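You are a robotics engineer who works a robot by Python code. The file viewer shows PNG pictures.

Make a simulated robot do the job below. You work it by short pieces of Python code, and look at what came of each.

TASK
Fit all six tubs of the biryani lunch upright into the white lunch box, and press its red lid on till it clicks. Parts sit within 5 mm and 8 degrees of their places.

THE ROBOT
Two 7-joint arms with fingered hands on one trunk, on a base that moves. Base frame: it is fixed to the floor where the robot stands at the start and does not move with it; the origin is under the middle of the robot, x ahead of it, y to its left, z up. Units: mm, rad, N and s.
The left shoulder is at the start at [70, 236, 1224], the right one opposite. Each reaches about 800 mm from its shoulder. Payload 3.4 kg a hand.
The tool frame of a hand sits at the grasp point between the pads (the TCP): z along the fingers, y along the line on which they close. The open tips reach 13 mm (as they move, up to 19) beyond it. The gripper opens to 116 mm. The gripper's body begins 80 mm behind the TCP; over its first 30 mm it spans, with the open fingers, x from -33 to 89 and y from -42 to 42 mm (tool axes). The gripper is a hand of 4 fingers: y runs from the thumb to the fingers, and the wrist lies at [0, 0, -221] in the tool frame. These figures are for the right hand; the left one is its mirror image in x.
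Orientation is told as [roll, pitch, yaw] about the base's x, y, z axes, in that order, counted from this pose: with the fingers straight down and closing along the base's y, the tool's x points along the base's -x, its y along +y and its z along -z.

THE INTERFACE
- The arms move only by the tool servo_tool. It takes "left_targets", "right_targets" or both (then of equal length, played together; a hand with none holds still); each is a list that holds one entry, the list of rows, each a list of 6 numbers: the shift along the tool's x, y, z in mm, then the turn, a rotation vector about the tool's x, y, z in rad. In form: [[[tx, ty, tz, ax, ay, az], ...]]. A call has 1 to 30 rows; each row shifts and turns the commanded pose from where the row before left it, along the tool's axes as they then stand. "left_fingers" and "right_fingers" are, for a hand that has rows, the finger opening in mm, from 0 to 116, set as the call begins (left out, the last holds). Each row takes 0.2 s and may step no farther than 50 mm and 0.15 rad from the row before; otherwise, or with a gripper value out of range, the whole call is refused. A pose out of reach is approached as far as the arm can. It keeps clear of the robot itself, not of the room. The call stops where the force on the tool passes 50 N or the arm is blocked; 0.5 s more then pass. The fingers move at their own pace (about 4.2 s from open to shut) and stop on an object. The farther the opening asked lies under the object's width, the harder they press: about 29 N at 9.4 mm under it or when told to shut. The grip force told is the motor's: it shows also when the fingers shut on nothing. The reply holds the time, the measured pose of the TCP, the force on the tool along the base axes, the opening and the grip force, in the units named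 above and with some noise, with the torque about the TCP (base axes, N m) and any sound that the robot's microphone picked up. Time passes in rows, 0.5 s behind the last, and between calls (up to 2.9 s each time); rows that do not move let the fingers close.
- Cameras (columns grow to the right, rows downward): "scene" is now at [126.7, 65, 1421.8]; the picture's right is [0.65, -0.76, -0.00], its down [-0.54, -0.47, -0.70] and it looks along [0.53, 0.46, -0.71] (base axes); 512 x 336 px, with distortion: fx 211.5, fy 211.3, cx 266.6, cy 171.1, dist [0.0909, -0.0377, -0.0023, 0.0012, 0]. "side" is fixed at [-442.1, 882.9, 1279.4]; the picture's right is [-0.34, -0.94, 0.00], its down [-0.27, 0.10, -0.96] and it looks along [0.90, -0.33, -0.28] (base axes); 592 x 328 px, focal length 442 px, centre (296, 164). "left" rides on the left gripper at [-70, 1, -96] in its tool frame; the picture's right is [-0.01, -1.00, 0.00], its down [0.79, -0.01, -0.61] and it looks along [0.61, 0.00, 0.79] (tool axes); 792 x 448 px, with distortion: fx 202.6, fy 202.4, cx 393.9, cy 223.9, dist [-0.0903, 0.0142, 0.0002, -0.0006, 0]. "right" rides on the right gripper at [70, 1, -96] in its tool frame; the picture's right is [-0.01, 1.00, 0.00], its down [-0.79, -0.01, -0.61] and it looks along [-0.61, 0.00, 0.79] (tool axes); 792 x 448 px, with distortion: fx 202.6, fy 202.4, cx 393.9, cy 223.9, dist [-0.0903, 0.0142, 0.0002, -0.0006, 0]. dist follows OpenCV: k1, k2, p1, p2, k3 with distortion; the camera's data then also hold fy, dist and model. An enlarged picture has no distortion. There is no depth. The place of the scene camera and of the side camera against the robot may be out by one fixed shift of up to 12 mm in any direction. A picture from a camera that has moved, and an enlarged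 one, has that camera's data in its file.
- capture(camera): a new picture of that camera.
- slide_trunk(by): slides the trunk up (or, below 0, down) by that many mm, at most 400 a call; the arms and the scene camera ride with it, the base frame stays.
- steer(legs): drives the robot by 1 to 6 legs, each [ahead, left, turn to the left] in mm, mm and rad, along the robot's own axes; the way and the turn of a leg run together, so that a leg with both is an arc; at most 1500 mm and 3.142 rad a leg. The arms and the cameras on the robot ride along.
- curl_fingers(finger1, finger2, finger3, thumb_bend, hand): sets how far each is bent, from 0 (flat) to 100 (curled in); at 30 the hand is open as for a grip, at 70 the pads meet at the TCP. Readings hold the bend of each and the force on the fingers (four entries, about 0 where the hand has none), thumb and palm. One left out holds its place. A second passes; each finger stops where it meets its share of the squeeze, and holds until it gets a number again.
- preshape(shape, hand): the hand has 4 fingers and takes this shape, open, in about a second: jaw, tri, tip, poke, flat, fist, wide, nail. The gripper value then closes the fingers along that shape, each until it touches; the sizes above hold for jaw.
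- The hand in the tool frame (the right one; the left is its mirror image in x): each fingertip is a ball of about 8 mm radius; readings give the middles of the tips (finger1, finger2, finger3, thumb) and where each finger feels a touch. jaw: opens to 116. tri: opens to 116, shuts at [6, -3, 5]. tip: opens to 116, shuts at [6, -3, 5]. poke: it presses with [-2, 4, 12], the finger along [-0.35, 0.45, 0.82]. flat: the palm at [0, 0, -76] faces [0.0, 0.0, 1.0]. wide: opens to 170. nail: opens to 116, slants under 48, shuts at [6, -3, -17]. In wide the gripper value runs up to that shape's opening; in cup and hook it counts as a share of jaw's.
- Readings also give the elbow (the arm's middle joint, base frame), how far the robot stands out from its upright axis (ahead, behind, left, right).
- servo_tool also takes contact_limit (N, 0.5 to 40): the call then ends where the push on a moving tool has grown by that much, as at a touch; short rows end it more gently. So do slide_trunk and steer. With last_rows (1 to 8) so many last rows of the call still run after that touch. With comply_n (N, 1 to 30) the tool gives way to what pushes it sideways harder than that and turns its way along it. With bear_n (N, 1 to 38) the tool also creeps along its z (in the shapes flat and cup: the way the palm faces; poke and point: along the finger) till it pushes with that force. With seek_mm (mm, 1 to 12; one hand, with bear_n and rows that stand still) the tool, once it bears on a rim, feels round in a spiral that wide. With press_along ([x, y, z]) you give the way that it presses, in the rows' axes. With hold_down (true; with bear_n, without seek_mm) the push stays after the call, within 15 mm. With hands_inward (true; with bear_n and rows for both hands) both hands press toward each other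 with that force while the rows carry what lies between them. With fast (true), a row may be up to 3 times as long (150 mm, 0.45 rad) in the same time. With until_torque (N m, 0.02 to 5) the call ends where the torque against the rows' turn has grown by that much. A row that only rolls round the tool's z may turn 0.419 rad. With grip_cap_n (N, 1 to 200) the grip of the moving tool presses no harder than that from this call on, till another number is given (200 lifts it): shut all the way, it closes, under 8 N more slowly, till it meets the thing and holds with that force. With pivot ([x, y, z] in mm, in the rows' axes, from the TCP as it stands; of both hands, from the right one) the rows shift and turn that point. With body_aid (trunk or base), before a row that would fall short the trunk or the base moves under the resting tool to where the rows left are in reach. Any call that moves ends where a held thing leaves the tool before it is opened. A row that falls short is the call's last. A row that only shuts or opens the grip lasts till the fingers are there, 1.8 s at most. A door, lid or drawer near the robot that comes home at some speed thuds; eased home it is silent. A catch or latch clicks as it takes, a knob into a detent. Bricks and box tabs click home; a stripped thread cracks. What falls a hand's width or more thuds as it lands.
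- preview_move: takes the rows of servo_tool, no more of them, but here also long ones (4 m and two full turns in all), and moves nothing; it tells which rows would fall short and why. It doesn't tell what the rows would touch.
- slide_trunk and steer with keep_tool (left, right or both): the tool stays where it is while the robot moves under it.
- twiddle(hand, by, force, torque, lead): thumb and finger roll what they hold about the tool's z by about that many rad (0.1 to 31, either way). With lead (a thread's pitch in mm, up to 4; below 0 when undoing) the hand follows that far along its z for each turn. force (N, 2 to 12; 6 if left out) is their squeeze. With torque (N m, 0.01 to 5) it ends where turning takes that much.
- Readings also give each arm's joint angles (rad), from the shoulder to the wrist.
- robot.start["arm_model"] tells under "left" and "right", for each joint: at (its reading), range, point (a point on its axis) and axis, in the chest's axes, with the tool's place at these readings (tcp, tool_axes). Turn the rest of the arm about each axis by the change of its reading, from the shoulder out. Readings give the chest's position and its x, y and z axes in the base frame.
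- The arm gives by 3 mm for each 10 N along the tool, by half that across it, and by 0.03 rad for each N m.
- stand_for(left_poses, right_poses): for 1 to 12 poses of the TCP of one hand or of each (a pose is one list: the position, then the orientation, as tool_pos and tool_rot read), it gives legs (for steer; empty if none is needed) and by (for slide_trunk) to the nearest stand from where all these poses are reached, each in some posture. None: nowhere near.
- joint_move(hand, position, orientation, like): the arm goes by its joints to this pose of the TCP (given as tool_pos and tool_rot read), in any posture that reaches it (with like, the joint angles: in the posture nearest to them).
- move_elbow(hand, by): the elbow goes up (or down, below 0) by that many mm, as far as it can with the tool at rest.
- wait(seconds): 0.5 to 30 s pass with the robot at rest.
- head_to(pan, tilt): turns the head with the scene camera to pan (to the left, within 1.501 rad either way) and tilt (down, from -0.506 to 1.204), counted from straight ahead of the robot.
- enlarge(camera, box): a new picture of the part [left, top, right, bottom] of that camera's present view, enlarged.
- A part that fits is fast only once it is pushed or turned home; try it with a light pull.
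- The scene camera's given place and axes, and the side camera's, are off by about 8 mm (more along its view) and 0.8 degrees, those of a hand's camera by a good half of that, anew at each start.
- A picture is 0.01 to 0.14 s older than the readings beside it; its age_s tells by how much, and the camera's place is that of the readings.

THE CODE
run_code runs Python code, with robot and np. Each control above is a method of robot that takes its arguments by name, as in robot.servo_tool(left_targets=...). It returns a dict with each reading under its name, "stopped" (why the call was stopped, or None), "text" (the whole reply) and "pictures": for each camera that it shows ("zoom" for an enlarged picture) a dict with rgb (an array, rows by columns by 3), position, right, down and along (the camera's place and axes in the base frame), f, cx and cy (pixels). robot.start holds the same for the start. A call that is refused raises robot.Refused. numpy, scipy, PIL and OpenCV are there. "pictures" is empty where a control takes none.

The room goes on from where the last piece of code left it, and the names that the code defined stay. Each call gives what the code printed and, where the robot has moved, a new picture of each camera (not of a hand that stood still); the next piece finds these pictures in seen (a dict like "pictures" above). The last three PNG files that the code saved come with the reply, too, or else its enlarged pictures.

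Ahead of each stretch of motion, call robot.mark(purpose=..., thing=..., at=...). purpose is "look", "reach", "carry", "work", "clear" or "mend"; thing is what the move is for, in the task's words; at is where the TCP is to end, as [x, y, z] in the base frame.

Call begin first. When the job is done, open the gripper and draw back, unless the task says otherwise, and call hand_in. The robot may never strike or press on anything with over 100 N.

Request:
begin()

```text
The code runs in /workdir/runs/start0.
t: 0.0
left_tool_pos: [345.4, 393.5, 1178.9]
left_tool_rot: [-0.001, 0.0, 0.002]
left_wrist_force: [0.1, -0.8, -0.2]
left_wrist_torque: [0.03, -0.01, -0.01]
left_gripper_width: 115.8
left_grasp_force: 0.0
left_shape: jaw
left_bend: [30.0, 30.0, 30.0, 30.0]
left_finger forces: [0.0, 0.0, 0.0, 0.0, 0.0, 0.0]
left_fingertips: [[-18.5, 66.7, 4.4], [19.1, 66.2, 5.3], [18.6, -66.0, 4.7], [-19.0, -65.8, 4.4]]
left_joint angles: [0.328, 2.196, -0.084, 1.998, -0.915, 1.573, -1.276]
left_elbow: [48.1, 457.4, 1384.7]
right_tool_pos: [475.3, 8.4, 1154.6]
right_tool_rot: [-0.001, 0.001, 0.001]
right_wrist_force: [0.3, -0.3, 0.4]
right_wrist_torque: [0.01, -0.01, 0.0]
right_gripper_width: 115.9
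right_grasp_force: 0.0
right_shape: jaw
right_bend: [30.0, 30.0, 30.0, 30.0]
right_finger forces: [0.0, 0.1, 0.0, 0.1, 0.1, 0.0]
right_fingertips: [[19.0, 66.5, 5.1], [-18.9, 66.0, 5.3], [-18.4, -66.4, 4.9], [18.4, -66.5, 5.9]]
right_joint angles: [1.618, 0.101, -1.129, 1.302, 1.492, -2.012, -0.377]
right_elbow: [345.0, -237.2, 1249.6]
trunk travel left (down, up): [-731.0, 209.0]
robot x, y, heading: [1.0, 4.1, 0.0]
stands out: [521.0, 263.0, 534.0, 308.0]
chest position: [2.6, 2.1, 1224.8]
chest axes: [[1.0, 0.0, -0.0023], [0.0, 1.0, -0.0014], [0.0023, 0.0014, 1.0]]
head pan, tilt: [0.709, 0.792]
at 0 s; pictures: scene, right, left, side
```

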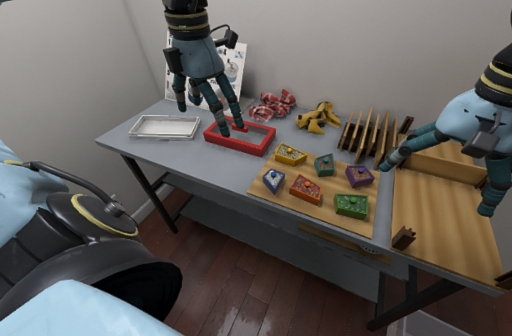

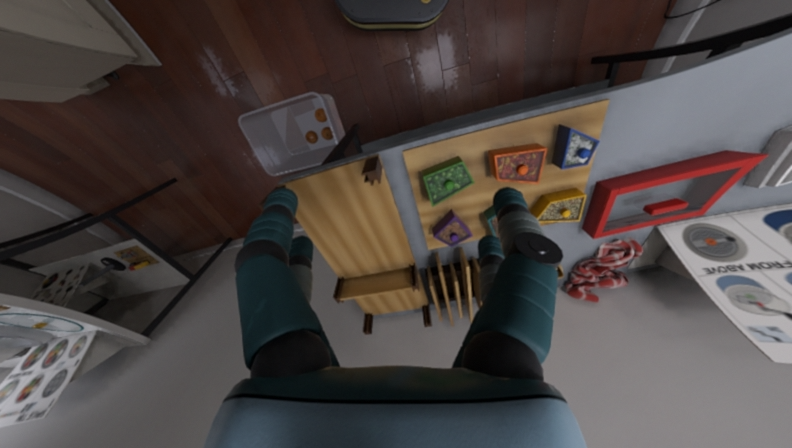

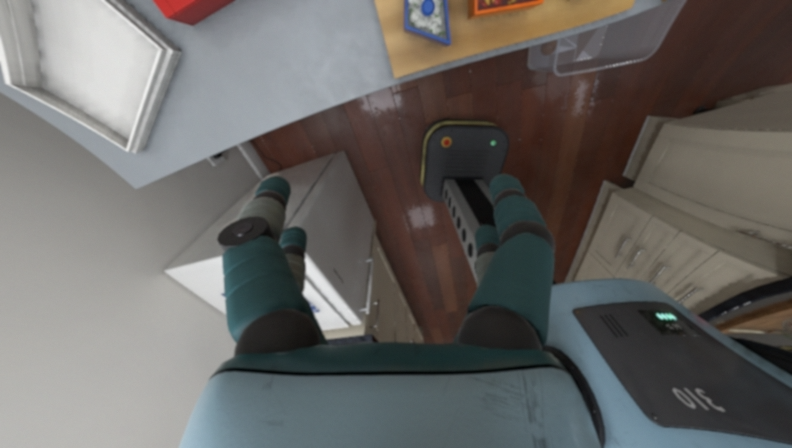

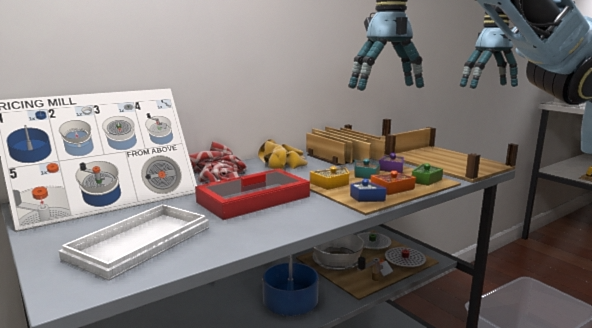

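```python
import pickle, cv2
from PIL import Image
print(robot.start.keys())
for k,v in robot.start['pictures'].items():
    print(k,{a:(b if a!='rgb' else b.shape) for a,b in v.items()})
print(robot.start['arm_model'])
a=robot.enlarge(camera='scene',box=[240,130,400,235])
b=robot.enlarge(camera='scene',box=[120,90,290,170])
c=robot.enlarge(camera='side',box=[290,140,470,230])
for r in (a,b,c):
    print({x:(y if x!='rgb' else y.shape) for x,y in r['pictures']['zoom'].items()})
```

```text
dict_keys(['stopped', 'text', 't', 'left_tool_pos', 'left_tool_rot', 'left_wrist_force', 'left_wrist_torque', 'left_gripper_width', 'left_grasp_force', 'left_shape', 'left_bend', 'left_finger forces', 'left_fingertips', 'left_joint angles', 'left_elbow', 'right_tool_pos', 'right_tool_rot', 'right_wrist_force', 'right_wrist_torque', 'right_gripper_width', 'right_grasp_force', 'right_shape', 'right_bend', 'right_finger forces', 'right_fingertips', 'right_joint angles', 'right_elbow', 'trunk travel left (down, up)', 'robot x, y, heading', 'stands out', 'chest position', 'chest axes', 'head pan, tilt', 'pictures', 'arm_model'])
scene {'position': array([ 126.7,   65. , 1421.8]), 'right': array([ 6.512e-01, -7.589e-01, -4.000e-04]), 'down': array([-0.5423, -0.465 , -0.6997]), 'along': array([ 0.5308,  0.4559, -0.7144]), 'f': 211.5, 'cx': 266.6, 'cy': 171.1, 'fy': 211.3, 'dist': array([ 0.0909, -0.0377, -0.0023,  0.0012,  0.    ]), 'model': 'radial', 'age_s': 0.037, 'rgb': (336, 512, 3)}
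right {'position': array([ 406. ,   10.4, 1249.8]), 'right': array([8.1e-03, 1.0e+00, 1.0e-04]), 'down': array([ 0.7963, -0.0065,  0.6048]), 'along': array([ 0.6048, -0.0048, -0.7963]), 'f': 202.6, 'cx': 393.9, 'cy': 223.9, 'fy': 202.4, 'dist': array([-0.0903,  0.0142,  0.0002, -0.0006,  0.    ]), 'model': 'radial', 'age_s': 0.049, 'rgb': (448, 792, 3)}
left {'position': array([ 416.3,  394.3, 1276.1]), 'right': array([ 0.008 , -1.    ,  0.0016]), 'down': array([-0.7942, -0.0053,  0.6076]), 'along': array([-0.6076, -0.0061, -0.7942]), 'f': 202.6, 'cx': 393.9, 'cy': 223.9, 'fy': 202.4, 'dist': array([-0.0903,  0.0142,  0.0002, -0.0006,  0.    ]), 'model': 'radial', 'age_s': 0.037, 'rgb': (448, 792, 3)}
side {'position': array([-442.1,  882.9, 1279.4]), 'right': array([-0.3439, -0.939 ,  0.    ]), 'down': array([-0.266 ,  0.0974, -0.959 ]), 'along': array([ 0.9005, -0.3298, -0.2833]), 'f': 442.1, 'cx': 296.0, 'cy': 164.0, 'age_s': 0.04, 'rgb': (328, 592, 3)}
{'left': {'at': [0.32777, 2.1965, -0.08465, 1.99823, -0.91473, 1.57254, -1.27531], 'range': [[-1.15192, 2.96706], [-0.40143, 2.56563], [-2.56563, 2.56563], [0.03491, 2.51327], [-2.86234, 2.86234], [-2.00713, 2.00713], [-3.00197, 3.00197]], 'point': [[67.2, 167.4, 0.5], [67.2, 234.3, 0.6], [51.6, 300.8, 46.1], [42.9, 457.2, 159.8], [142.4, 450.6, 177.9], [339.8, 390.6, 178.8], [340.0, 390.7, 123.8]], 'axis': [[0.0, -1.0, -0.0014], [0.946, -0.0005, 0.3241], [0.1898, -0.8098, -0.5552], [0.1818, 0.5847, -0.7906], [-0.9567, 0.291, -0.0048], [0.291, 0.9567, 0.0029], [-0.0037, -0.0019, 1.0]], 'slides': [False, False, False, False, False, False, False], 'tcp': [340.6, 391.0, -42.6], 'tool_axes': [[-1.0, -0.0002, -0.0037], [-0.0002, 1.0, 0.0019], [0.0037, 0.0019, -1.0]]}, 'right': {'at': [1.6174, 0.1014, -1.12993, 1.30236, 1.49278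, -2.01167, -0.37717], 'range': [[-1.15192, 2.96706], [-0.40143, 2.56563], [-2.56563, 2.56563], [0.03491, 2.51327], [-2.86234, 2.86234], [-2.00713, 2.00713], [-3.00197, 3.00197]], 'point': [[67.2, -171.0, 0.0], [67.2, -237.9, -0.1], [148.7, -246.2, 3.9], [341.0, -239.8, 25.6], [400.1, -167.9, 65.3], [468.5, 5.5, 154.0], [468.7, 5.6, 99.0]], 'axis': [[0.0, -1.0, -0.0014], [0.0489, 0.0014, -0.9988], [0.9937, -0.1014, 0.0485], [-0.0874, -0.4259, 0.9005], [0.3315, 0.84, 0.4294], [0.9297, -0.3683, 0.0026], [0.0035, 0.0018, -1.0]], 'slides': [False, False, False, False, False, False, False], 'tcp': [469.3, 5.9, -67.5], 'tool_axes': [[-1.0, 0.0, -0.0035], [0.0, 1.0, 0.0018], [0.0035, 0.0018, -1.0]]}}
{'position': array([ 126.7,   65. , 1421.8]), 'right': array([ 6.512e-01, -7.589e-01, -4.000e-04]), 'down': array([-0.5423, -0.465 , -0.6997]), 'along': array([ 0.5308,  0.4559, -0.7144]), 'f': 674.1, 'cx': 92.0, 'cy': 130.1, 'age_s': 0.037, 'rgb': (333, 512, 3)}
{'position': array([ 126.7,   65. , 1421.8]), 'right': array([ 6.512e-01, -7.589e-01, -4.000e-04]), 'down': array([-0.5423, -0.465 , -0.6997]), 'along': array([ 0.5308,  0.4559, -0.7144]), 'f': 654.3, 'cx': 439.7, 'cy': 291.2, 'age_s': 0.037, 'rgb': (333, 512, 3)}
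{'position': array([-442.1,  882.9, 1279.4]), 'right': array([-0.3439, -0.939 ,  0.    ]), 'down': array([-0.266 ,  0.0974, -0.959 ]), 'along': array([ 0.9005, -0.3298, -0.2833]), 'f': 1454.0, 'cx': 19.7, 'cy': 94.9, 'age_s': 0.04, 'rgb': (328, 592, 3)}
at 0 s; pictures: 002_zoom.png, 003_zoom.png, 004_zoom.png
```

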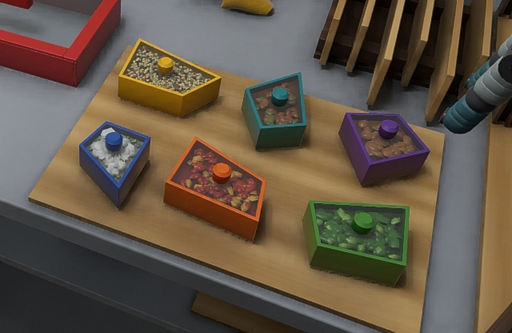

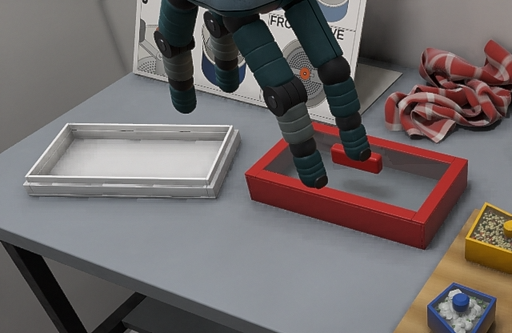

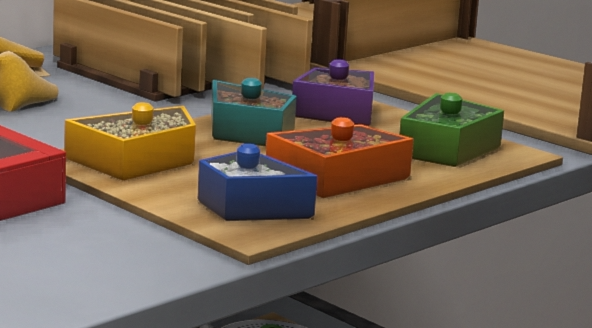

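```python
import os
os.makedirs('p',exist_ok=True)
def ray(p,u,v):
    if 'dist' in p and p.get('dist') is not None:
        K=np.array([[p['f'],0,p['cx']],[0,p.get('fy',p['f']),p['cy']],[0,0,1.]])
        xy=cv2.undistortPointsIter(np.array([[[u,v]]],float),K,np.array(p['dist'],float),None,None,(3,100,1e-9))[0,0]
    else:
        xy=np.array([(u-p['cx'])/p['f'],(v-p['cy'])/p.get('fy',p['f'])])
    d=p['right']*xy[0]+p['down']*xy[1]+p['along']
    return np.array(p['position'],float),d/np.linalg.norm(d)
def onz(p,u,v,z):
    o,d=ray(p,u,v); return o+d*(z-o[2])/d[2]
def proj(p,X):
    X=np.atleast_2d(np.array(X,float))-p['position']
    c=np.stack([X@p['right'],X@p['down'],X@p['along']],1)
    x=c[:,0]/c[:,2];y=c[:,1]/c[:,2]
    if 'dist' in p and p.get('dist') is not None:
        k1,k2,p1,p2,k3=p['dist'];r2=x*x+y*y;s=1+k1*r2+k2*r2**2+k3*r2**3
        x,y=x*s+2*p1*x*y+p2*(r2+2*x*x),y*s+p1*(r2+2*y*y)+2*p2*x*y
    return np.stack([x*p['f']+p['cx'],y*p.get('fy',p['f'])+p['cy']],1)
def tri(obs):
    A=np.zeros((3,3));b=np.zeros(3);R=[]
    for p,u,v in obs:
        o,d=ray(p,u,v);M=np.eye(3)-np.outer(d,d);A+=M;b+=M@o;R.append((o,M))
    X=np.linalg.solve(A,b)
    return X,[round(float(np.linalg.norm(M@(X-o))),1) for o,M in R]
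np.set_printoptions(precision=1,suppress=True,linewidth=160)
A0,B0,C0=[r['pictures']['zoom'] for r in (a,b,c)]
kn={'yellow':((166,63),(143,108)),'teal':((280,94),(251,83)),'purple':((389,126),(339,64)),'blue':((114,138),(248,149)),'orange':((221,170),(343,123)),'green':((363,219),(451,98))}
for k,(s,t) in kn.items(): print(k,tri([(A0,*s),(C0,*t)]))
print('board',tri([(A0,29,199),(C0,249,259)]))
def Z(cam,box):
    return robot.enlarge(camera=cam,box=[int(x) for x in box])['pictures']['zoom']
R1=Z('right',[400,100,620,260])
L1=Z('left',[0,0,264,170])
S2=Z('side',[40,160,330,300])
for q in (R1,L1,S2): print({x:(y if x!='rgb' else y.shape) for x,y in q.items()})
```

```text
yellow (array([626.8, 383.5, 924.6]), [4.7, 4.7])
teal (array([665.8, 259.4, 923.8]), [4.8, 4.8])
purple (array([696.4, 149.4, 923.2]), [4.9, 4.9])
blue (array([497.7, 354.1, 924.8]), [4.1, 4.1])
orange (array([532.2, 248.2, 924.1]), [4.4, 4.4])
green (array([568. , 117.7, 922. ]), [4.7, 4.7])
board (array([413.1, 396.8, 872.5]), [3.6, 3.6])
{'position': array([ 406. ,   10.4, 1249.8]), 'right': array([0., 1., 0.]), 'down': array([ 0.8, -0. ,  0.6]), 'along': array([ 0.6, -0. , -0.8]), 'f': 494.4, 'cx': 71.0, 'cy': 348.1, 'age_s': 0.049, 'rgb': (447, 792, 3)}
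{'position': array([ 416.3,  394.3, 1276.1]), 'right': array([ 0., -1.,  0.]), 'down': array([-0.8, -0. ,  0.6]), 'along': array([-0.6, -0. , -0.8]), 'f': 446.1, 'cx': 1028.7, 'cy': 571.3, 'age_s': 0.037, 'rgb': (447, 792, 3)}
{'position': array([-442.1,  882.9, 1279.4]), 'right': array([-0.3, -0.9,  0. ]), 'down': array([-0.3,  0.1, -1. ]), 'along': array([ 0.9, -0.3, -0.3]), 'f': 902.5, 'cx': 522.6, 'cy': 29.3, 'age_s': 0.04, 'rgb': (328, 592, 3)}
at 0 s; pictures: 005_zoom.png, 006_zoom.png, 007_zoom.png
```

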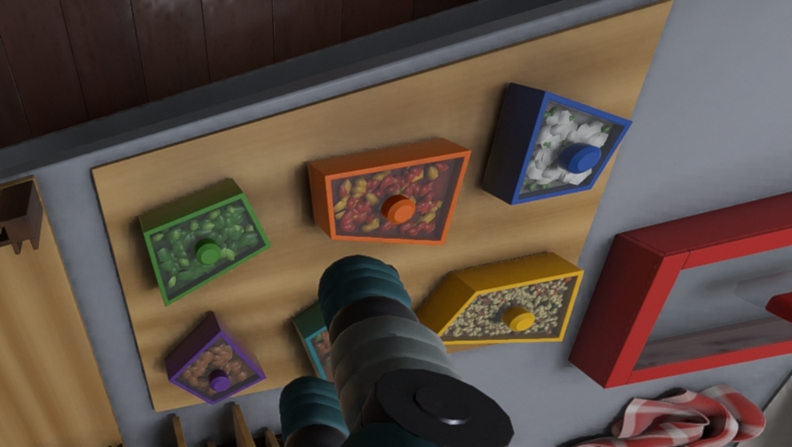

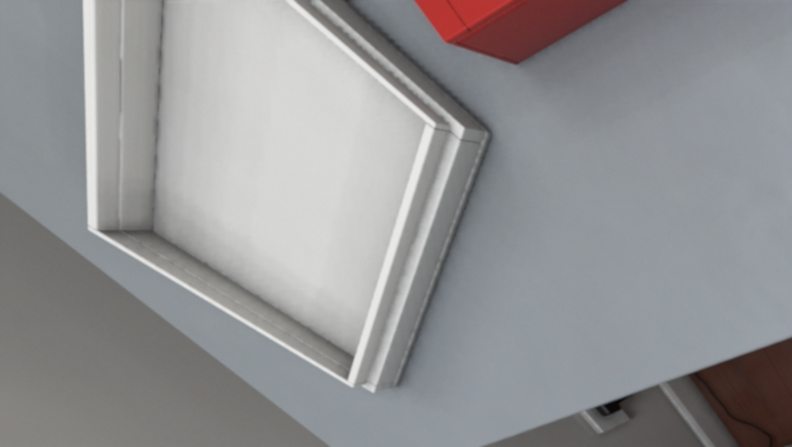

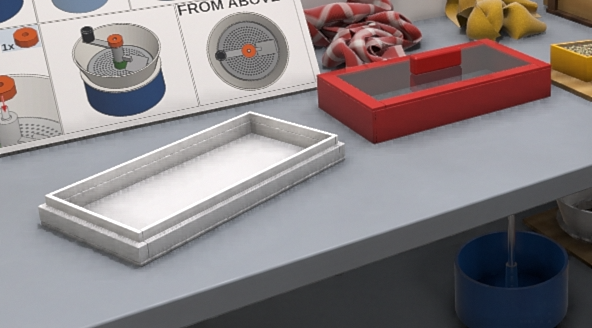

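```python
np.set_printoptions(precision=3,suppress=True,linewidth=160)
P0=robot.start['pictures']
K0={k:tri([(A0,*s),(C0,*t)])[0] for k,(s,t) in kn.items()}
def Zat(cam,X,fac=6,p=None):
    p=p or robot.capture(camera=cam)['pictures'][cam]
    h,w=p['rgb'].shape[:2]
    u,v=proj(p,X)[0]
    bw,bh=w/fac,h/fac
    l=min(max(u-bw/2,0),w-bw);t=min(max(v-bh/2,0),h-bh)
    return Z(cam,[round(l),round(t),round(l+bw),round(t+bh)])
ZS={}
for k,X in K0.items():
    for cam in ('scene','side','right'):
        ZS[k,cam]=Zat(cam,X-[0,0,22],fac={'scene':7,'side':7,'right':7}[cam],p=P0[cam])
def sheet(ims,name,cols=2,scale=1):
    ims=[cv2.resize(i,None,fx=scale,fy=scale,interpolation=cv2.INTER_CUBIC) if scale!=1 else i for i in ims]
    h=max(i.shape[0] for i in ims);w=max(i.shape[1] for i in ims)
    rows=(len(ims)+cols-1)//cols
    S=np.zeros((rows*h,cols*w,3),np.uint8)
    for n,i in enumerate(ims):
        S[n//cols*h:n//cols*h+i.shape[0],n%cols*w:n%cols*w+i.shape[1]]=i
    Image.fromarray(S).save(name);print(name,'tile',w,h)
for cam in ('scene','side','right'):
    sheet([ZS[k,cam]['rgb'] for k in K0],f'p/{cam}.png',cols=3 if cam=='scene' else 2)
    print([ZS[k,cam]['rgb'].shape for k in K0])
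```

```text
p/scene.png tile 512 333
[(333, 512, 3), (333, 512, 3), (333, 512, 3), (333, 512, 3), (333, 512, 3), (333, 512, 3)]
p/side.png tile 592 328
[(328, 592, 3), (328, 592, 3), (328, 592, 3), (328, 592, 3), (328, 592, 3), (328, 592, 3)]
p/right.png tile 792 447
[(447, 792, 3), (447, 792, 3), (447, 792, 3), (447, 792, 3), (447, 792, 3), (447, 792, 3)]
at 0 s; pictures: scene.png, side.png, right.png
```

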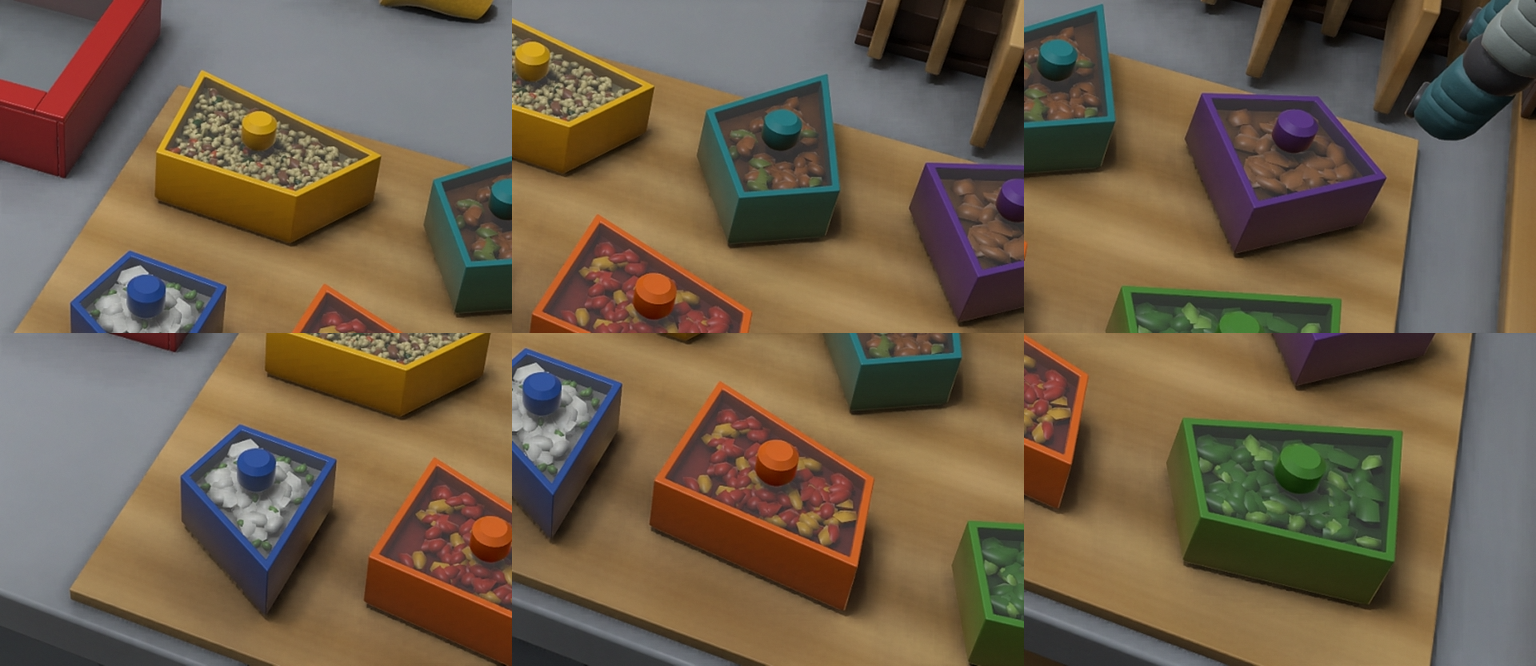

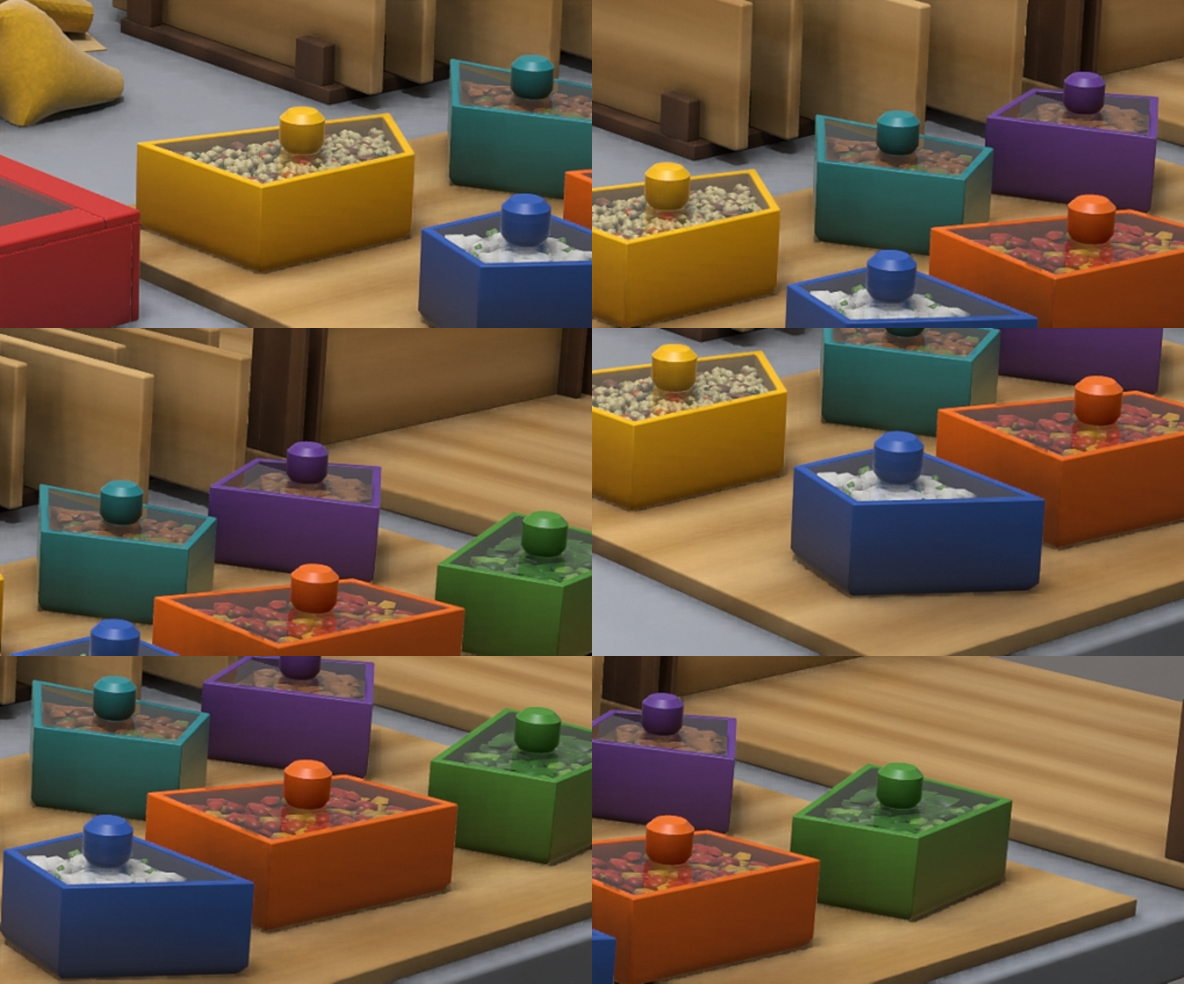

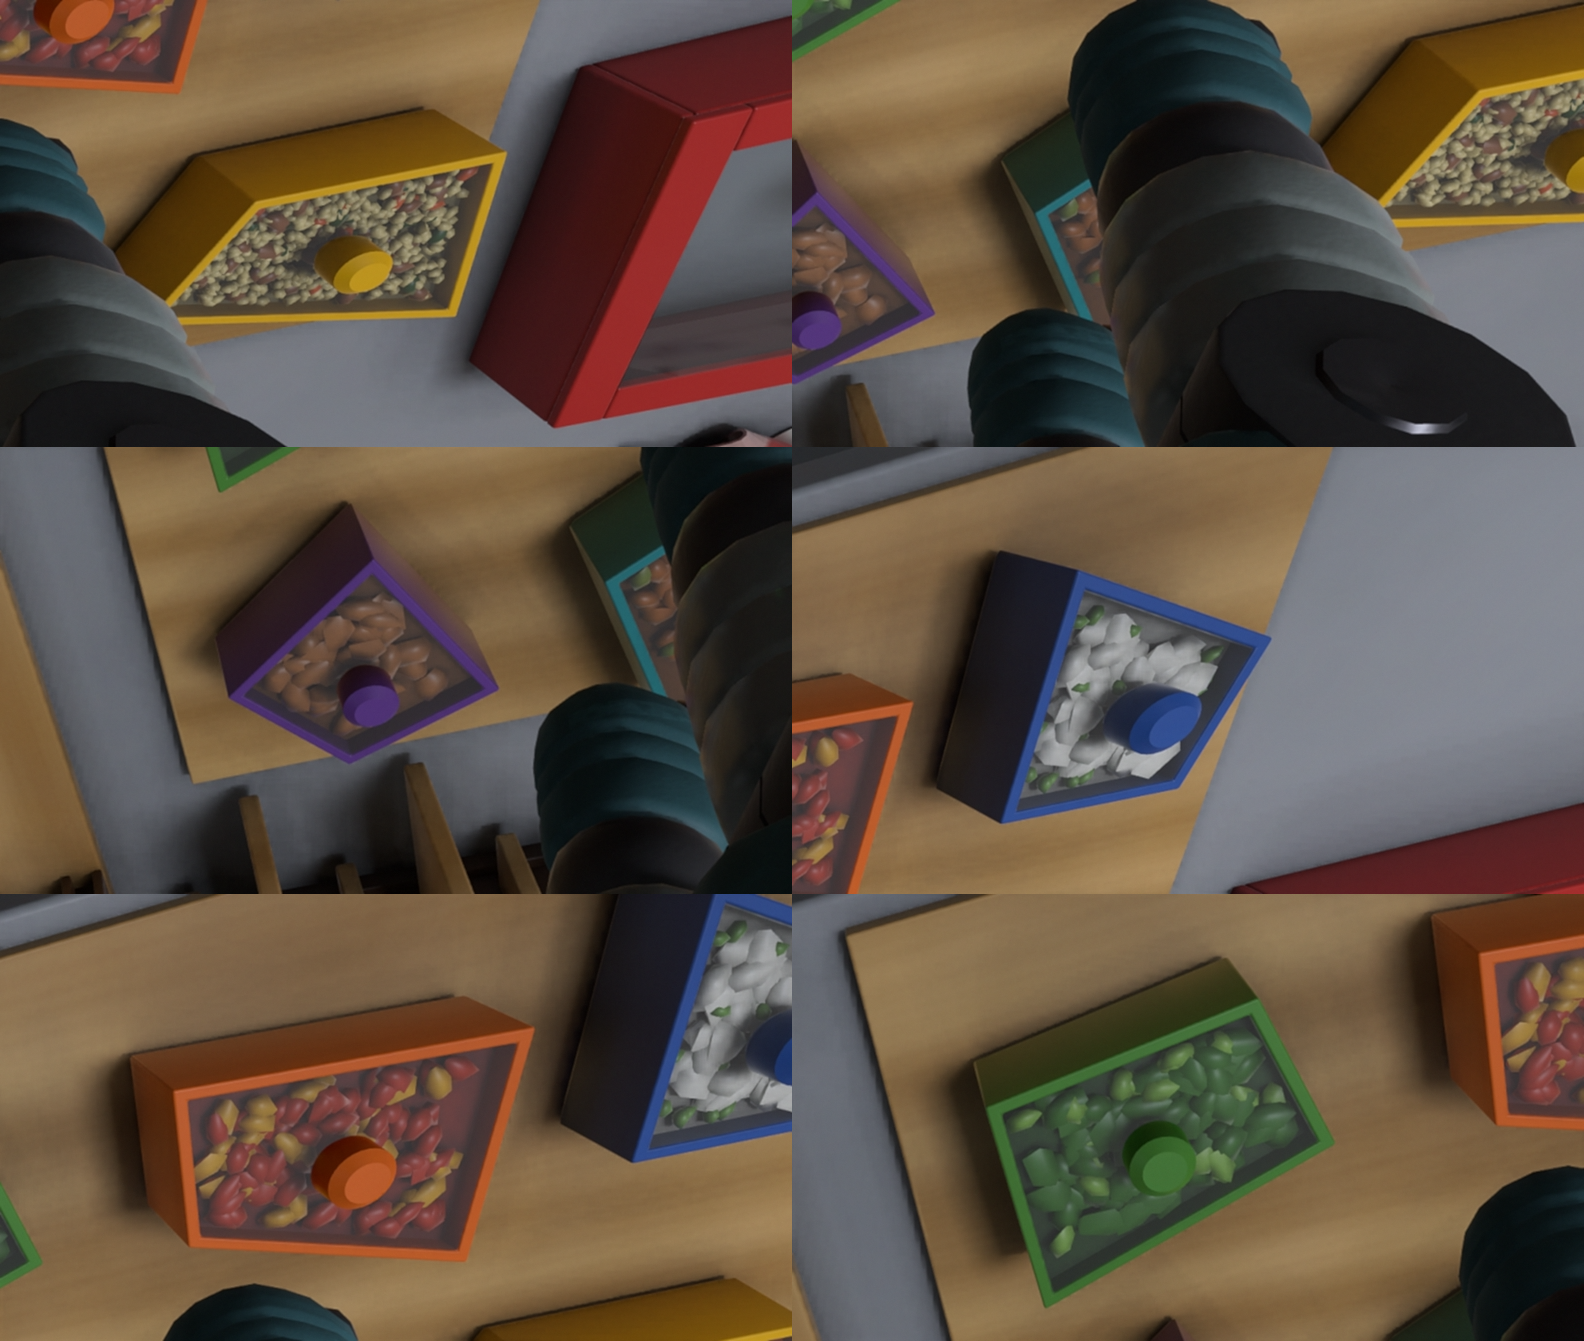

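```python
ZS['box','scene']=Z('scene',[122,100,208,156])
ZS['lid','scene']=Z('scene',[198,108,284,164])
ZS['boxA','side']=Z('side',[50,228,148,283])
ZS['boxB','side']=Z('side',[124,196,222,251])
ZS['lidA','side']=Z('side',[188,158,316,229])
ZS['lidA','right']=Z('right',[575,165,707,245])
ZS['lidB','right']=Z('right',[660,120,792,220])
ZS['boxA','left']=Z('left',[0,40,132,115])
ZS['boxB','left']=Z('left',[70,90,202,165])
ZS['boxC','left']=Z('left',[110,0,242,75])
ZS['tubs','left']=Z('left',[375,0,545,90])
sheet([ZS[k]['rgb'] for k in [('box','scene'),('lid','scene')]],'p/scene.png',cols=1,scale=2)
sheet([ZS[k]['rgb'] for k in [('boxA','side'),('boxB','side'),('lidA','side'),('lidA','right'),('lidB','right')]],'p/side.png',cols=2)
sheet([ZS[k]['rgb'] for k in [('boxA','left'),('boxB','left'),('boxC','left'),('tubs','left')]],'p/left.png',cols=2)
```

```text
p/scene.png tile 1024 666
p/side.png tile 792 447
p/left.png tile 792 447
at 0 s; pictures: scene.png, side.png, left.png
```

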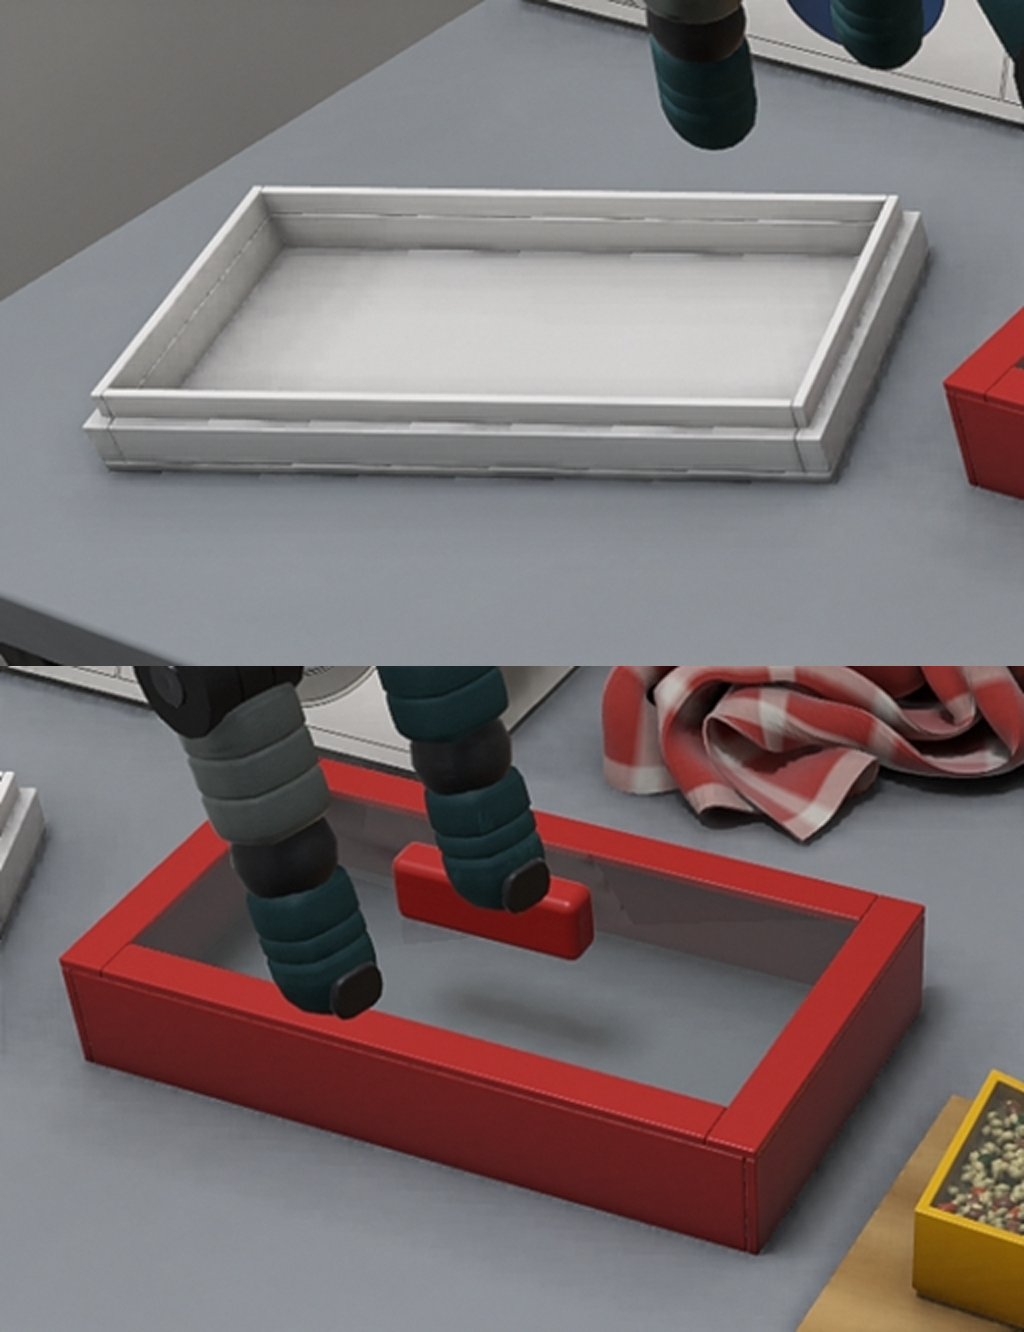

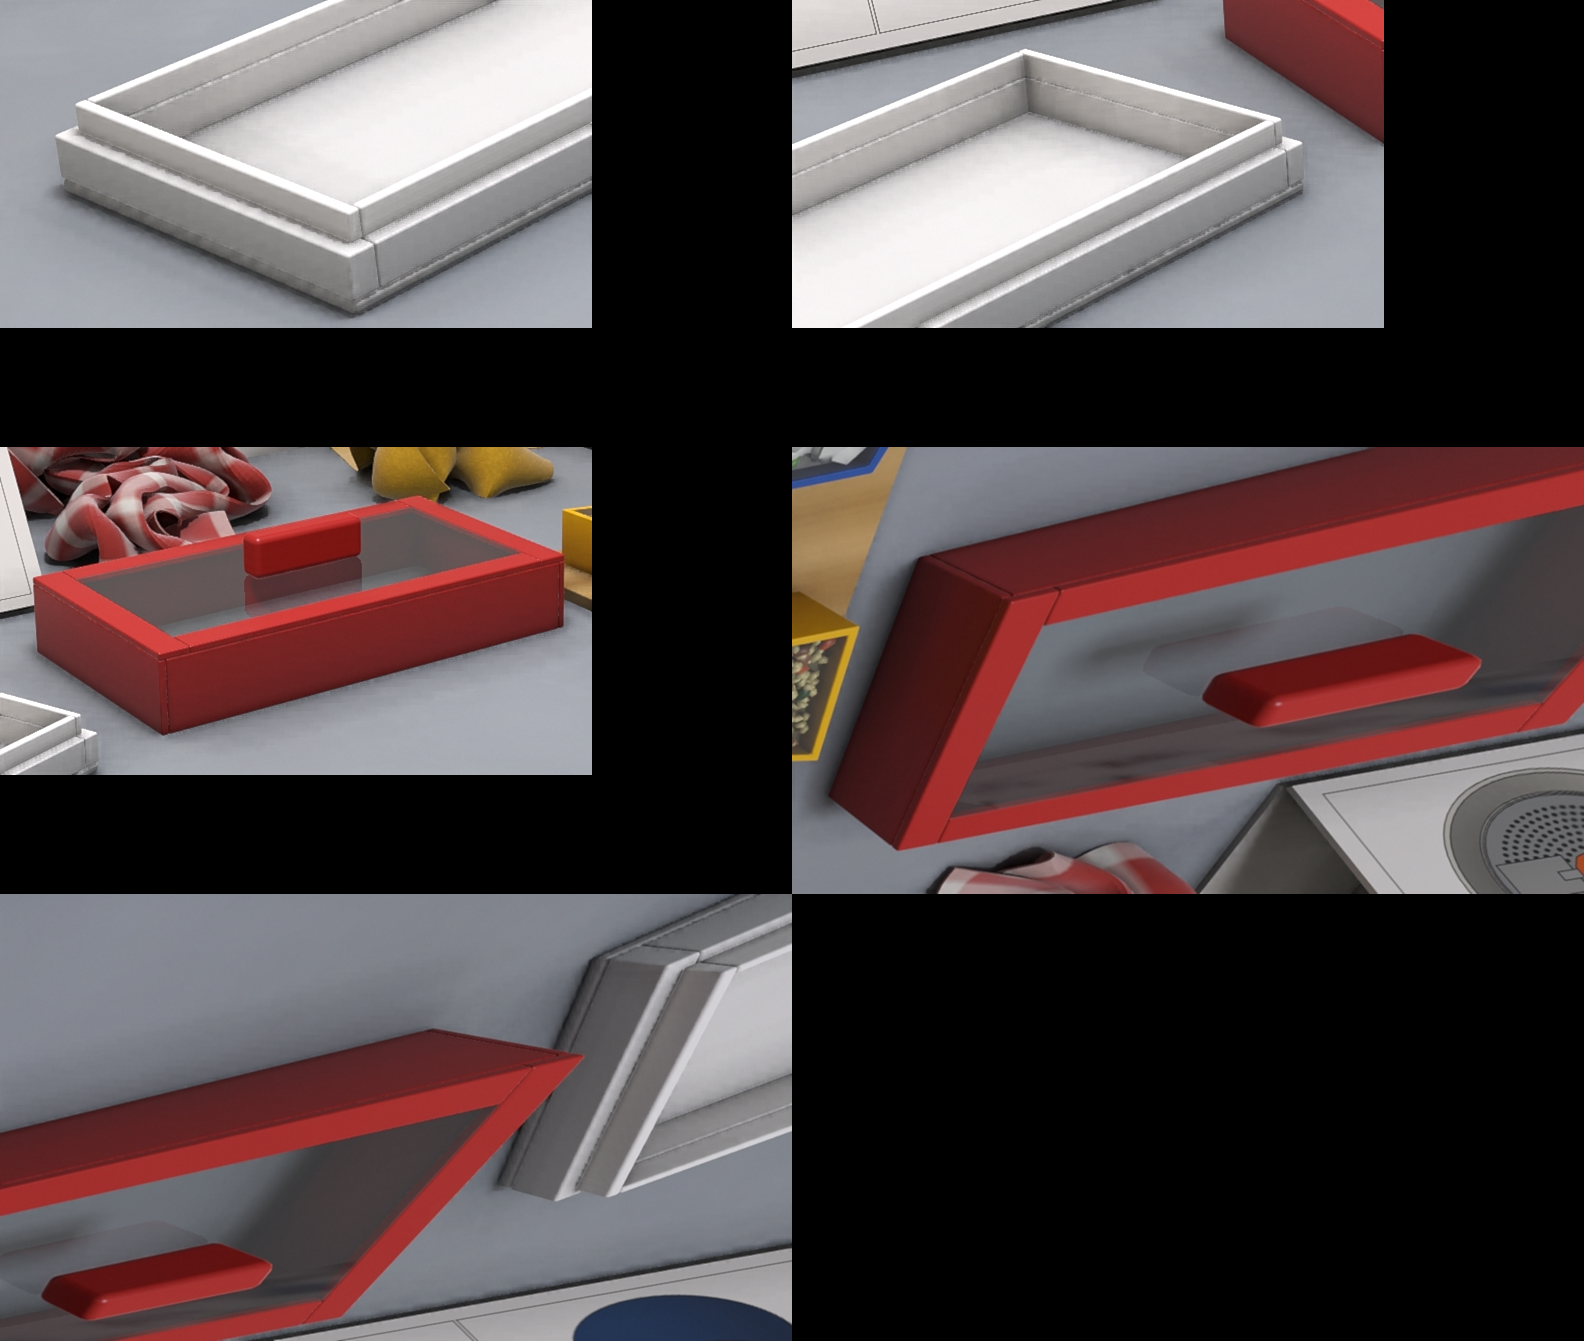

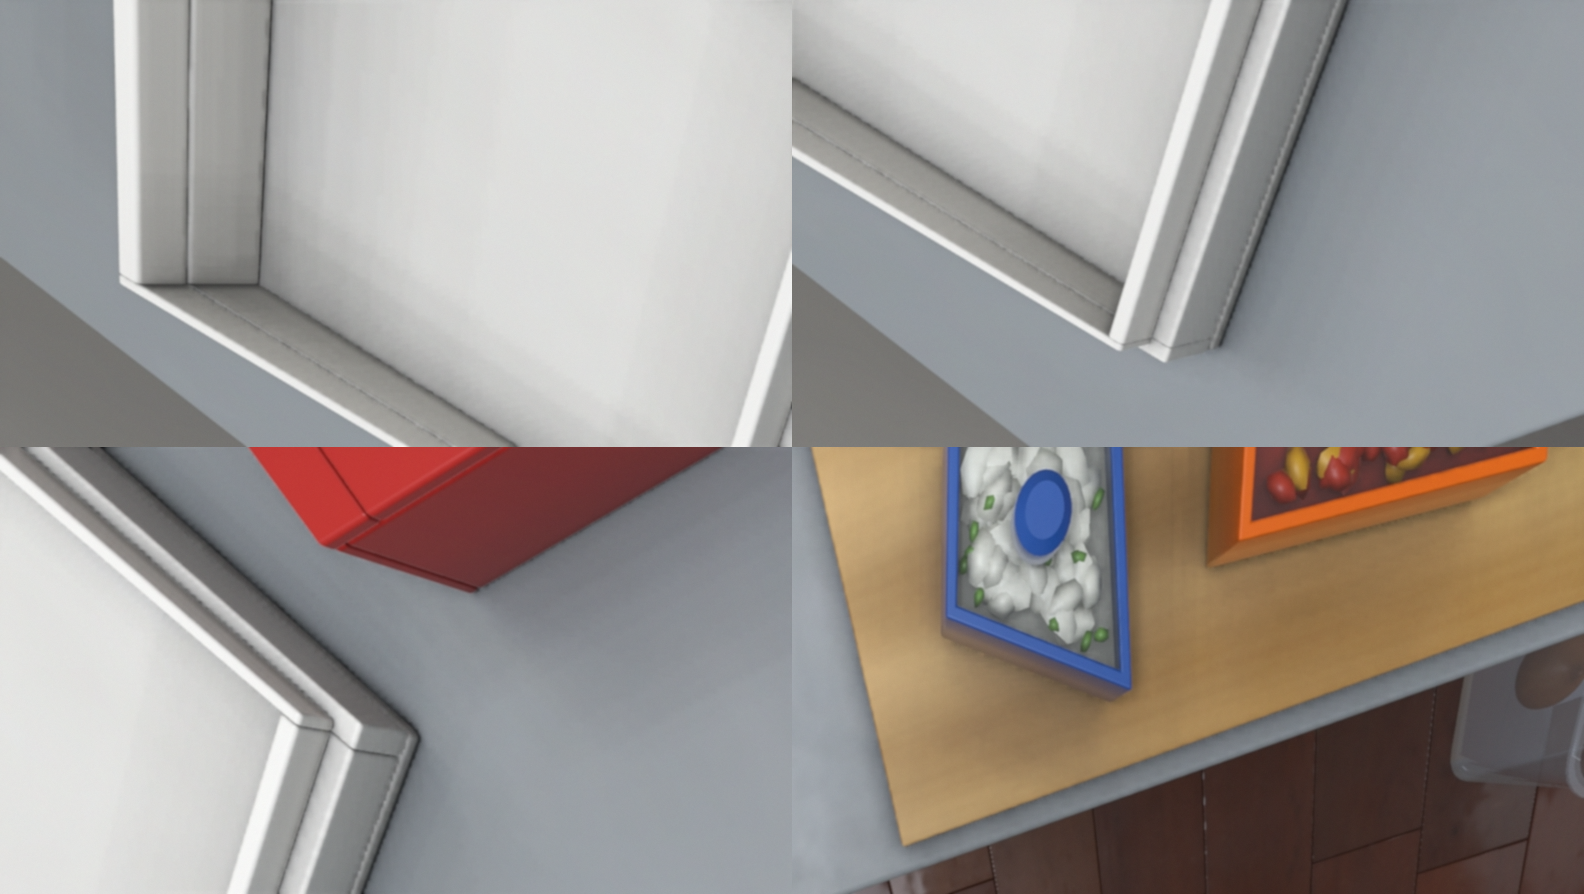

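```python
from scipy.optimize import least_squares
from scipy.spatial.transform import Rotation as Rot
OBS=[] # (cam id, pic, name, u, v)
def add(key,off,pts,sc=1):
    for n,(u,v) in pts.items():
        OBS.append((key[1],ZS[key],n,(u-off[0])/sc,(v-off[1])/sc))
add(('yellow','scene'),(0,0),dict(Y1=(203,71),Y2=(156,151),Y3=(296,196),Y4=(381,156),Yk=(259,122)))
add(('teal','scene'),(512,0),dict(T1=(827,74),T2=(705,111),T3=(736,197),T4=(840,191),Tk=(783,122)))
add(('purple','scene'),(1024,0),dict(P1=(1202,94),P2=(1253,204),P3=(1386,177),P4=(1319,96),Pk=(1297,124)))
add(('blue','scene'),(0,333),dict(B1=(239,425),B2=(181,477),B3=(266,569),B4=(336,459),Bk=(256,462),W1=(70,592)))
add(('orange','scene'),(512,333),dict(O1=(721,382),O2=(654,481),O3=(857,565),O4=(874,479),Ok=(778,455)))
add(('green','scene'),(1024,333),dict(G1=(1183,419),G2=(1199,516),G3=(1395,560),G4=(1403,431),Gk=(1304,460)))
add(('purple','scene'),(1024,0),dict(W3=(1418,141)))
add(('yellow','side'),(0,0),dict(Y1=(137,143),Y2=(263,186),Y3=(414,153),Y4=(388,113),Yk=(302,112)))
add(('teal','side'),(592,0),dict(T1=(816,114),T2=(817,161),T3=(964,180),T4=(993,148),Tk=(898,115)))
add(('purple','side'),(0,328),dict(P1=(209,487),P2=(380,506),P3=(381,466),P4=(255,457),Pk=(307,446)))
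add(('blue','side'),(592,328),dict(B1=(793,465),B2=(852,504),B3=(1044,498),Bk=(898,438)))
add(('orange','side'),(0,656),dict(O1=(147,794),O2=(269,843),O3=(457,804),O4=(347,774),Ok=(308,765)))
add(('green','side'),(592,656),dict(G1=(792,817),G2=(918,839),G3=(1012,799),G4=(868,765),Gk=(901,768),W2=(1136,901)))
add(('yellow','right'),(0,0),dict(Y2=(506,152),Y1=(457,317),Y3=(254,203),Yk=(363,271)))
add(('teal','right'),(792,0),dict(T3=(1035,214)))
add(('purple','right'),(0,447),dict(P2=(375,559),P3=(228,696),P4=(350,764),P1=(499,688),Pk=(371,706),W3=(193,783)))
add(('blue','right'),(792,447),dict(B3=(1078,570),B2=(1272,637),B1=(1179,788),B4=(1003,824),Bk=(1170,725)))
add(('orange','right'),(0,894),dict(O3=(173,1091),O2=(534,1027),O1=(466,1262),O4=(190,1246),Ok=(364,1183)))
add(('green','right'),(792,894),dict(G3=(987,1107),G2=(1257,998),G1=(1335,1142),G4=(1046,1307),Gk=(1163,1169),W2=(847,934)))
add(('tubs','left'),(792,447),dict(B2=(945,616),B3=(1131,690),Bk=(1044,511),O2=(1238,539),O3=(1547,461),W1=(903,846)))
add(('box','scene'),(0,0),dict(X1=(257,186),X2=(91,394),X3=(805,405),X4=(898,196),I1=(262,192),I2=(107,390),I3=(793,400),I4=(884,202)),2)
add(('boxA','side'),(0,0),dict(X1=(76,102),X2=(353,211),I1=(93,102),I2=(354,203)))
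add(('boxB','side'),(792,0),dict(X3=(1281,120),X4=(1025,49),I3=(1266,120),I4=(1025,55)))
add(('boxA','left'),(0,0),dict(X1=(120,283),I1=(140,284)))
add(('boxB','left'),(792,0),dict(X2=(1120,350),I2=(1110,334)))
add(('boxC','left'),(0,447),dict(X3=(300,726),I3=(280,716),D2=(324,546),E2=(476,592)))
add(('lidB','right'),(0,894),dict(X3=(722,970),D2=(585,1055),E2=(432,1029)))
add(('lid','scene'),(0,666),dict(D2=(60,962),D3=(753,1154),D4=(924,906),E2=(87,1060),E3=(757,1254)),2)
add(('lidA','side'),(0,447),dict(D1=(34,578),D2=(163,656),D3=(564,554),D4=(418,496),E2=(165,735),E3=(563,626),E1=(38,650)))
add(('lidA','right'),(792,447),dict(D3=(1015,600),D4=(898,850),E3=(921,557),E4=(829,796)))
def corr(p,d):
    # d: shift (camera axes, mm) and turn (camera axes, rad)
    M=np.stack([p['right'],p['down'],p['along']],1)
    q=dict(p);q['position']=p['position']+M@d[:3]
    M2=M@Rot.from_rotvec(d[3:6]).as_matrix()
    q['right'],q['down'],q['along']=M2.T
    return q
def lev(n):
    if n[1]=='k': return 'knob'
    return {'W':'board','X':'rim','I':'rim','D':'lidtop','E':'table'}.get(n[0],'top')
LV=dict(knob=924,top=908,board=872,rim=893,lidtop=905,table=866)
names=sorted({o[2] for o in OBS});cams=['scene','side','left','right'];lv=list(LV)
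x0=[]
for n in names:
    o=[o for o in OBS if o[2]==n][0];x0+=list(onz(o[1],o[3],o[4],LV[lev(n)])[:2])
x0=np.array(x0+list(LV.values())+[0]*24,float)
def unpack(x):
    N=len(names);L=dict(zip(lv,x[2*N:2*N+len(lv)]))
    PT={n:np.array([x[2*i],x[2*i+1],L[lev(n)]]) for i,n in enumerate(names)}
    D={c:x[2*N+len(lv)+6*i:][:6] for i,c in enumerate(cams)}
    return PT,L,D
def res(x):
    PT,L,D=unpack(x);r=[]
    for c,p,n,u,v in OBS:
        r+=list((proj(corr(p,D[c]),PT[n])[0]-[u,v])/1.5)
    for c in cams:
        s=1 if c in('scene','side') else .55
        r+=list(D[c][:3]/(5*s))+list(D[c][3:]/(0.008*s))
    return np.array(r)
sol=least_squares(res,x0,loss='soft_l1',f_scale=2,x_scale='jac')
PT,L,D=unpack(sol.x)
print(L);print(D)
r=res(sol.x)[:2*len(OBS)].reshape(-1,2)*1.5
print('rms',np.sqrt((r**2).mean()))
for o,e in zip(OBS,r):
    if np.linalg.norm(e)>3: print(o[0],o[2],e)
def desc(Q):
    Q=np.array(Q)[:,:2];e=np.roll(Q,-1,0)-Q;l=np.linalg.norm(e,axis=1)
    an=[np.degrees(np.arccos(-e[i]@e[i-1]/l[i]/l[i-1])) for i in range(len(Q))]
    ar=.5*np.sum(Q[:,0]*np.roll(Q[:,1],-1)-Q[:,1]*np.roll(Q[:,0],-1))
    return np.round(l,1),np.round(an,1),round(ar)
for t in 'YTPBOGXIDE':
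    Q=[PT[t+str(i)] for i in (1,2,3,4)]
    print(t,desc(Q),np.round(np.array(Q)[:,:2],1).tolist(),PT.get(t+'k'))
```

```text
{'knob': np.float64(918.2110213782415), 'top': np.float64(903.4799278976606), 'board': np.float64(865.9879207598186), 'rim': np.float64(889.0271962051287), 'lidtop': np.float64(903.6342824177455), 'table': np.float64(860.3054353553016)}
{'scene': array([ 6.894,  5.656,  5.441, -0.007, -0.   , -0.   ]), 'side': array([ 0.241,  7.95 ,  1.651,  0.004,  0.   , -0.005]), 'left': array([-1.59 , -1.18 , -3.87 ,  0.   ,  0.001,  0.008]), 'right': array([-0.2  , -1.795, -6.055, -0.003,  0.   , -0.008])}
rms 5.815509757216613
scene T3 [ 82.321 -16.56 ]
scene P2 [0.184 3.594]
side T3 [  5.852 -29.444]
side P2 [-2.78   1.246]
right Yk [2.444 2.525]
right T3 [33.167 -1.   ]
left X3 [ 1.924 -6.899]
right X3 [3.289 0.463]
side D2 [-1.519 -3.117]
Y (array([ 73.6,  77.9,  56. , 115.1]), array([ 72.8,  94.4, 120.8,  71.9]), 5917) [[659.5, 438.5], [590.1, 414.0], [610.2, 338.7], [664.1, 323.5]] [630.172 378.002 918.211]
T (array([74.3, 69.2, 11.5, 86.8]), array([ 59.5,  69.1, 172.1,  59.4]), 2834) [[731.4, 259.7], [665.1, 293.4], [657.9, 224.5], [658.3, 213.0]] [668.83  253.503 918.211]
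P (array([74.3, 69.4, 56.2, 56.9]), array([ 84.7,  78.4,  90. , 106.9]), 4054) [[702.8, 190.4], [649.4, 138.7], [706.7, 99.6], [738.4, 146.0]] [698.064 143.437 918.211]
B (array([44.8, 69.9, 77.2, 51.2]), array([102.4, 106.3,  61. ,  90.4]), 3479) [[525.0, 378.6], [480.3, 377.6], [462.2, 310.1], [537.1, 328.9]] [501.018 348.439 918.211]
O (array([71.2, 95.7, 51.4, 87.5]), array([ 76.3,  89.9,  78.1, 115.7]), 5433) [[568.6, 293.6], [498.6, 280.9], [515.8, 186.8], [563.4, 206.3]] [536.943 241.649 918.211]
G (array([51.3, 75.7, 69.8, 93.6]), array([ 90. , 102. ,  94.2,  73.8]), 5034) [[569.1, 162.6], [527.8, 132.3], [558.8, 63.3], [624.4, 87.2]] [570.039 111.077 918.211]
X (array([133.8, 246.4, 133.8, 247.8]), array([89.6, 90.4, 90.2, 89.8]), 33063) [[419.0, 1036.1], [315.5, 951.2], [470.5, 759.7], [574.9, 843.5]] None
I (array([126.4, 238.9, 125.1, 239.9]), array([89.4, 90.3, 90.2, 90.1]), 30099) [[418.3, 1031.0], [320.7, 950.8], [471.3, 765.3], [568.6, 843.9]] None
D (array([141.7, 256.6, 144. , 258.8]), array([89.9, 90.6, 90.3, 89.2]), 36810) [[635.7, 758.4], [500.9, 714.6], [577.7, 469.8], [715.3, 512.2]] None
E (array([144.8, 256.3, 143.1, 257.8]), array([89.4, 90.2, 90.4, 90. ]), 37005) [[639.2, 758.3], [501.3, 714.1], [578.6, 469.7], [715.3, 512.0]] None
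at 0 s; pictures: none, as the robot has not moved
```

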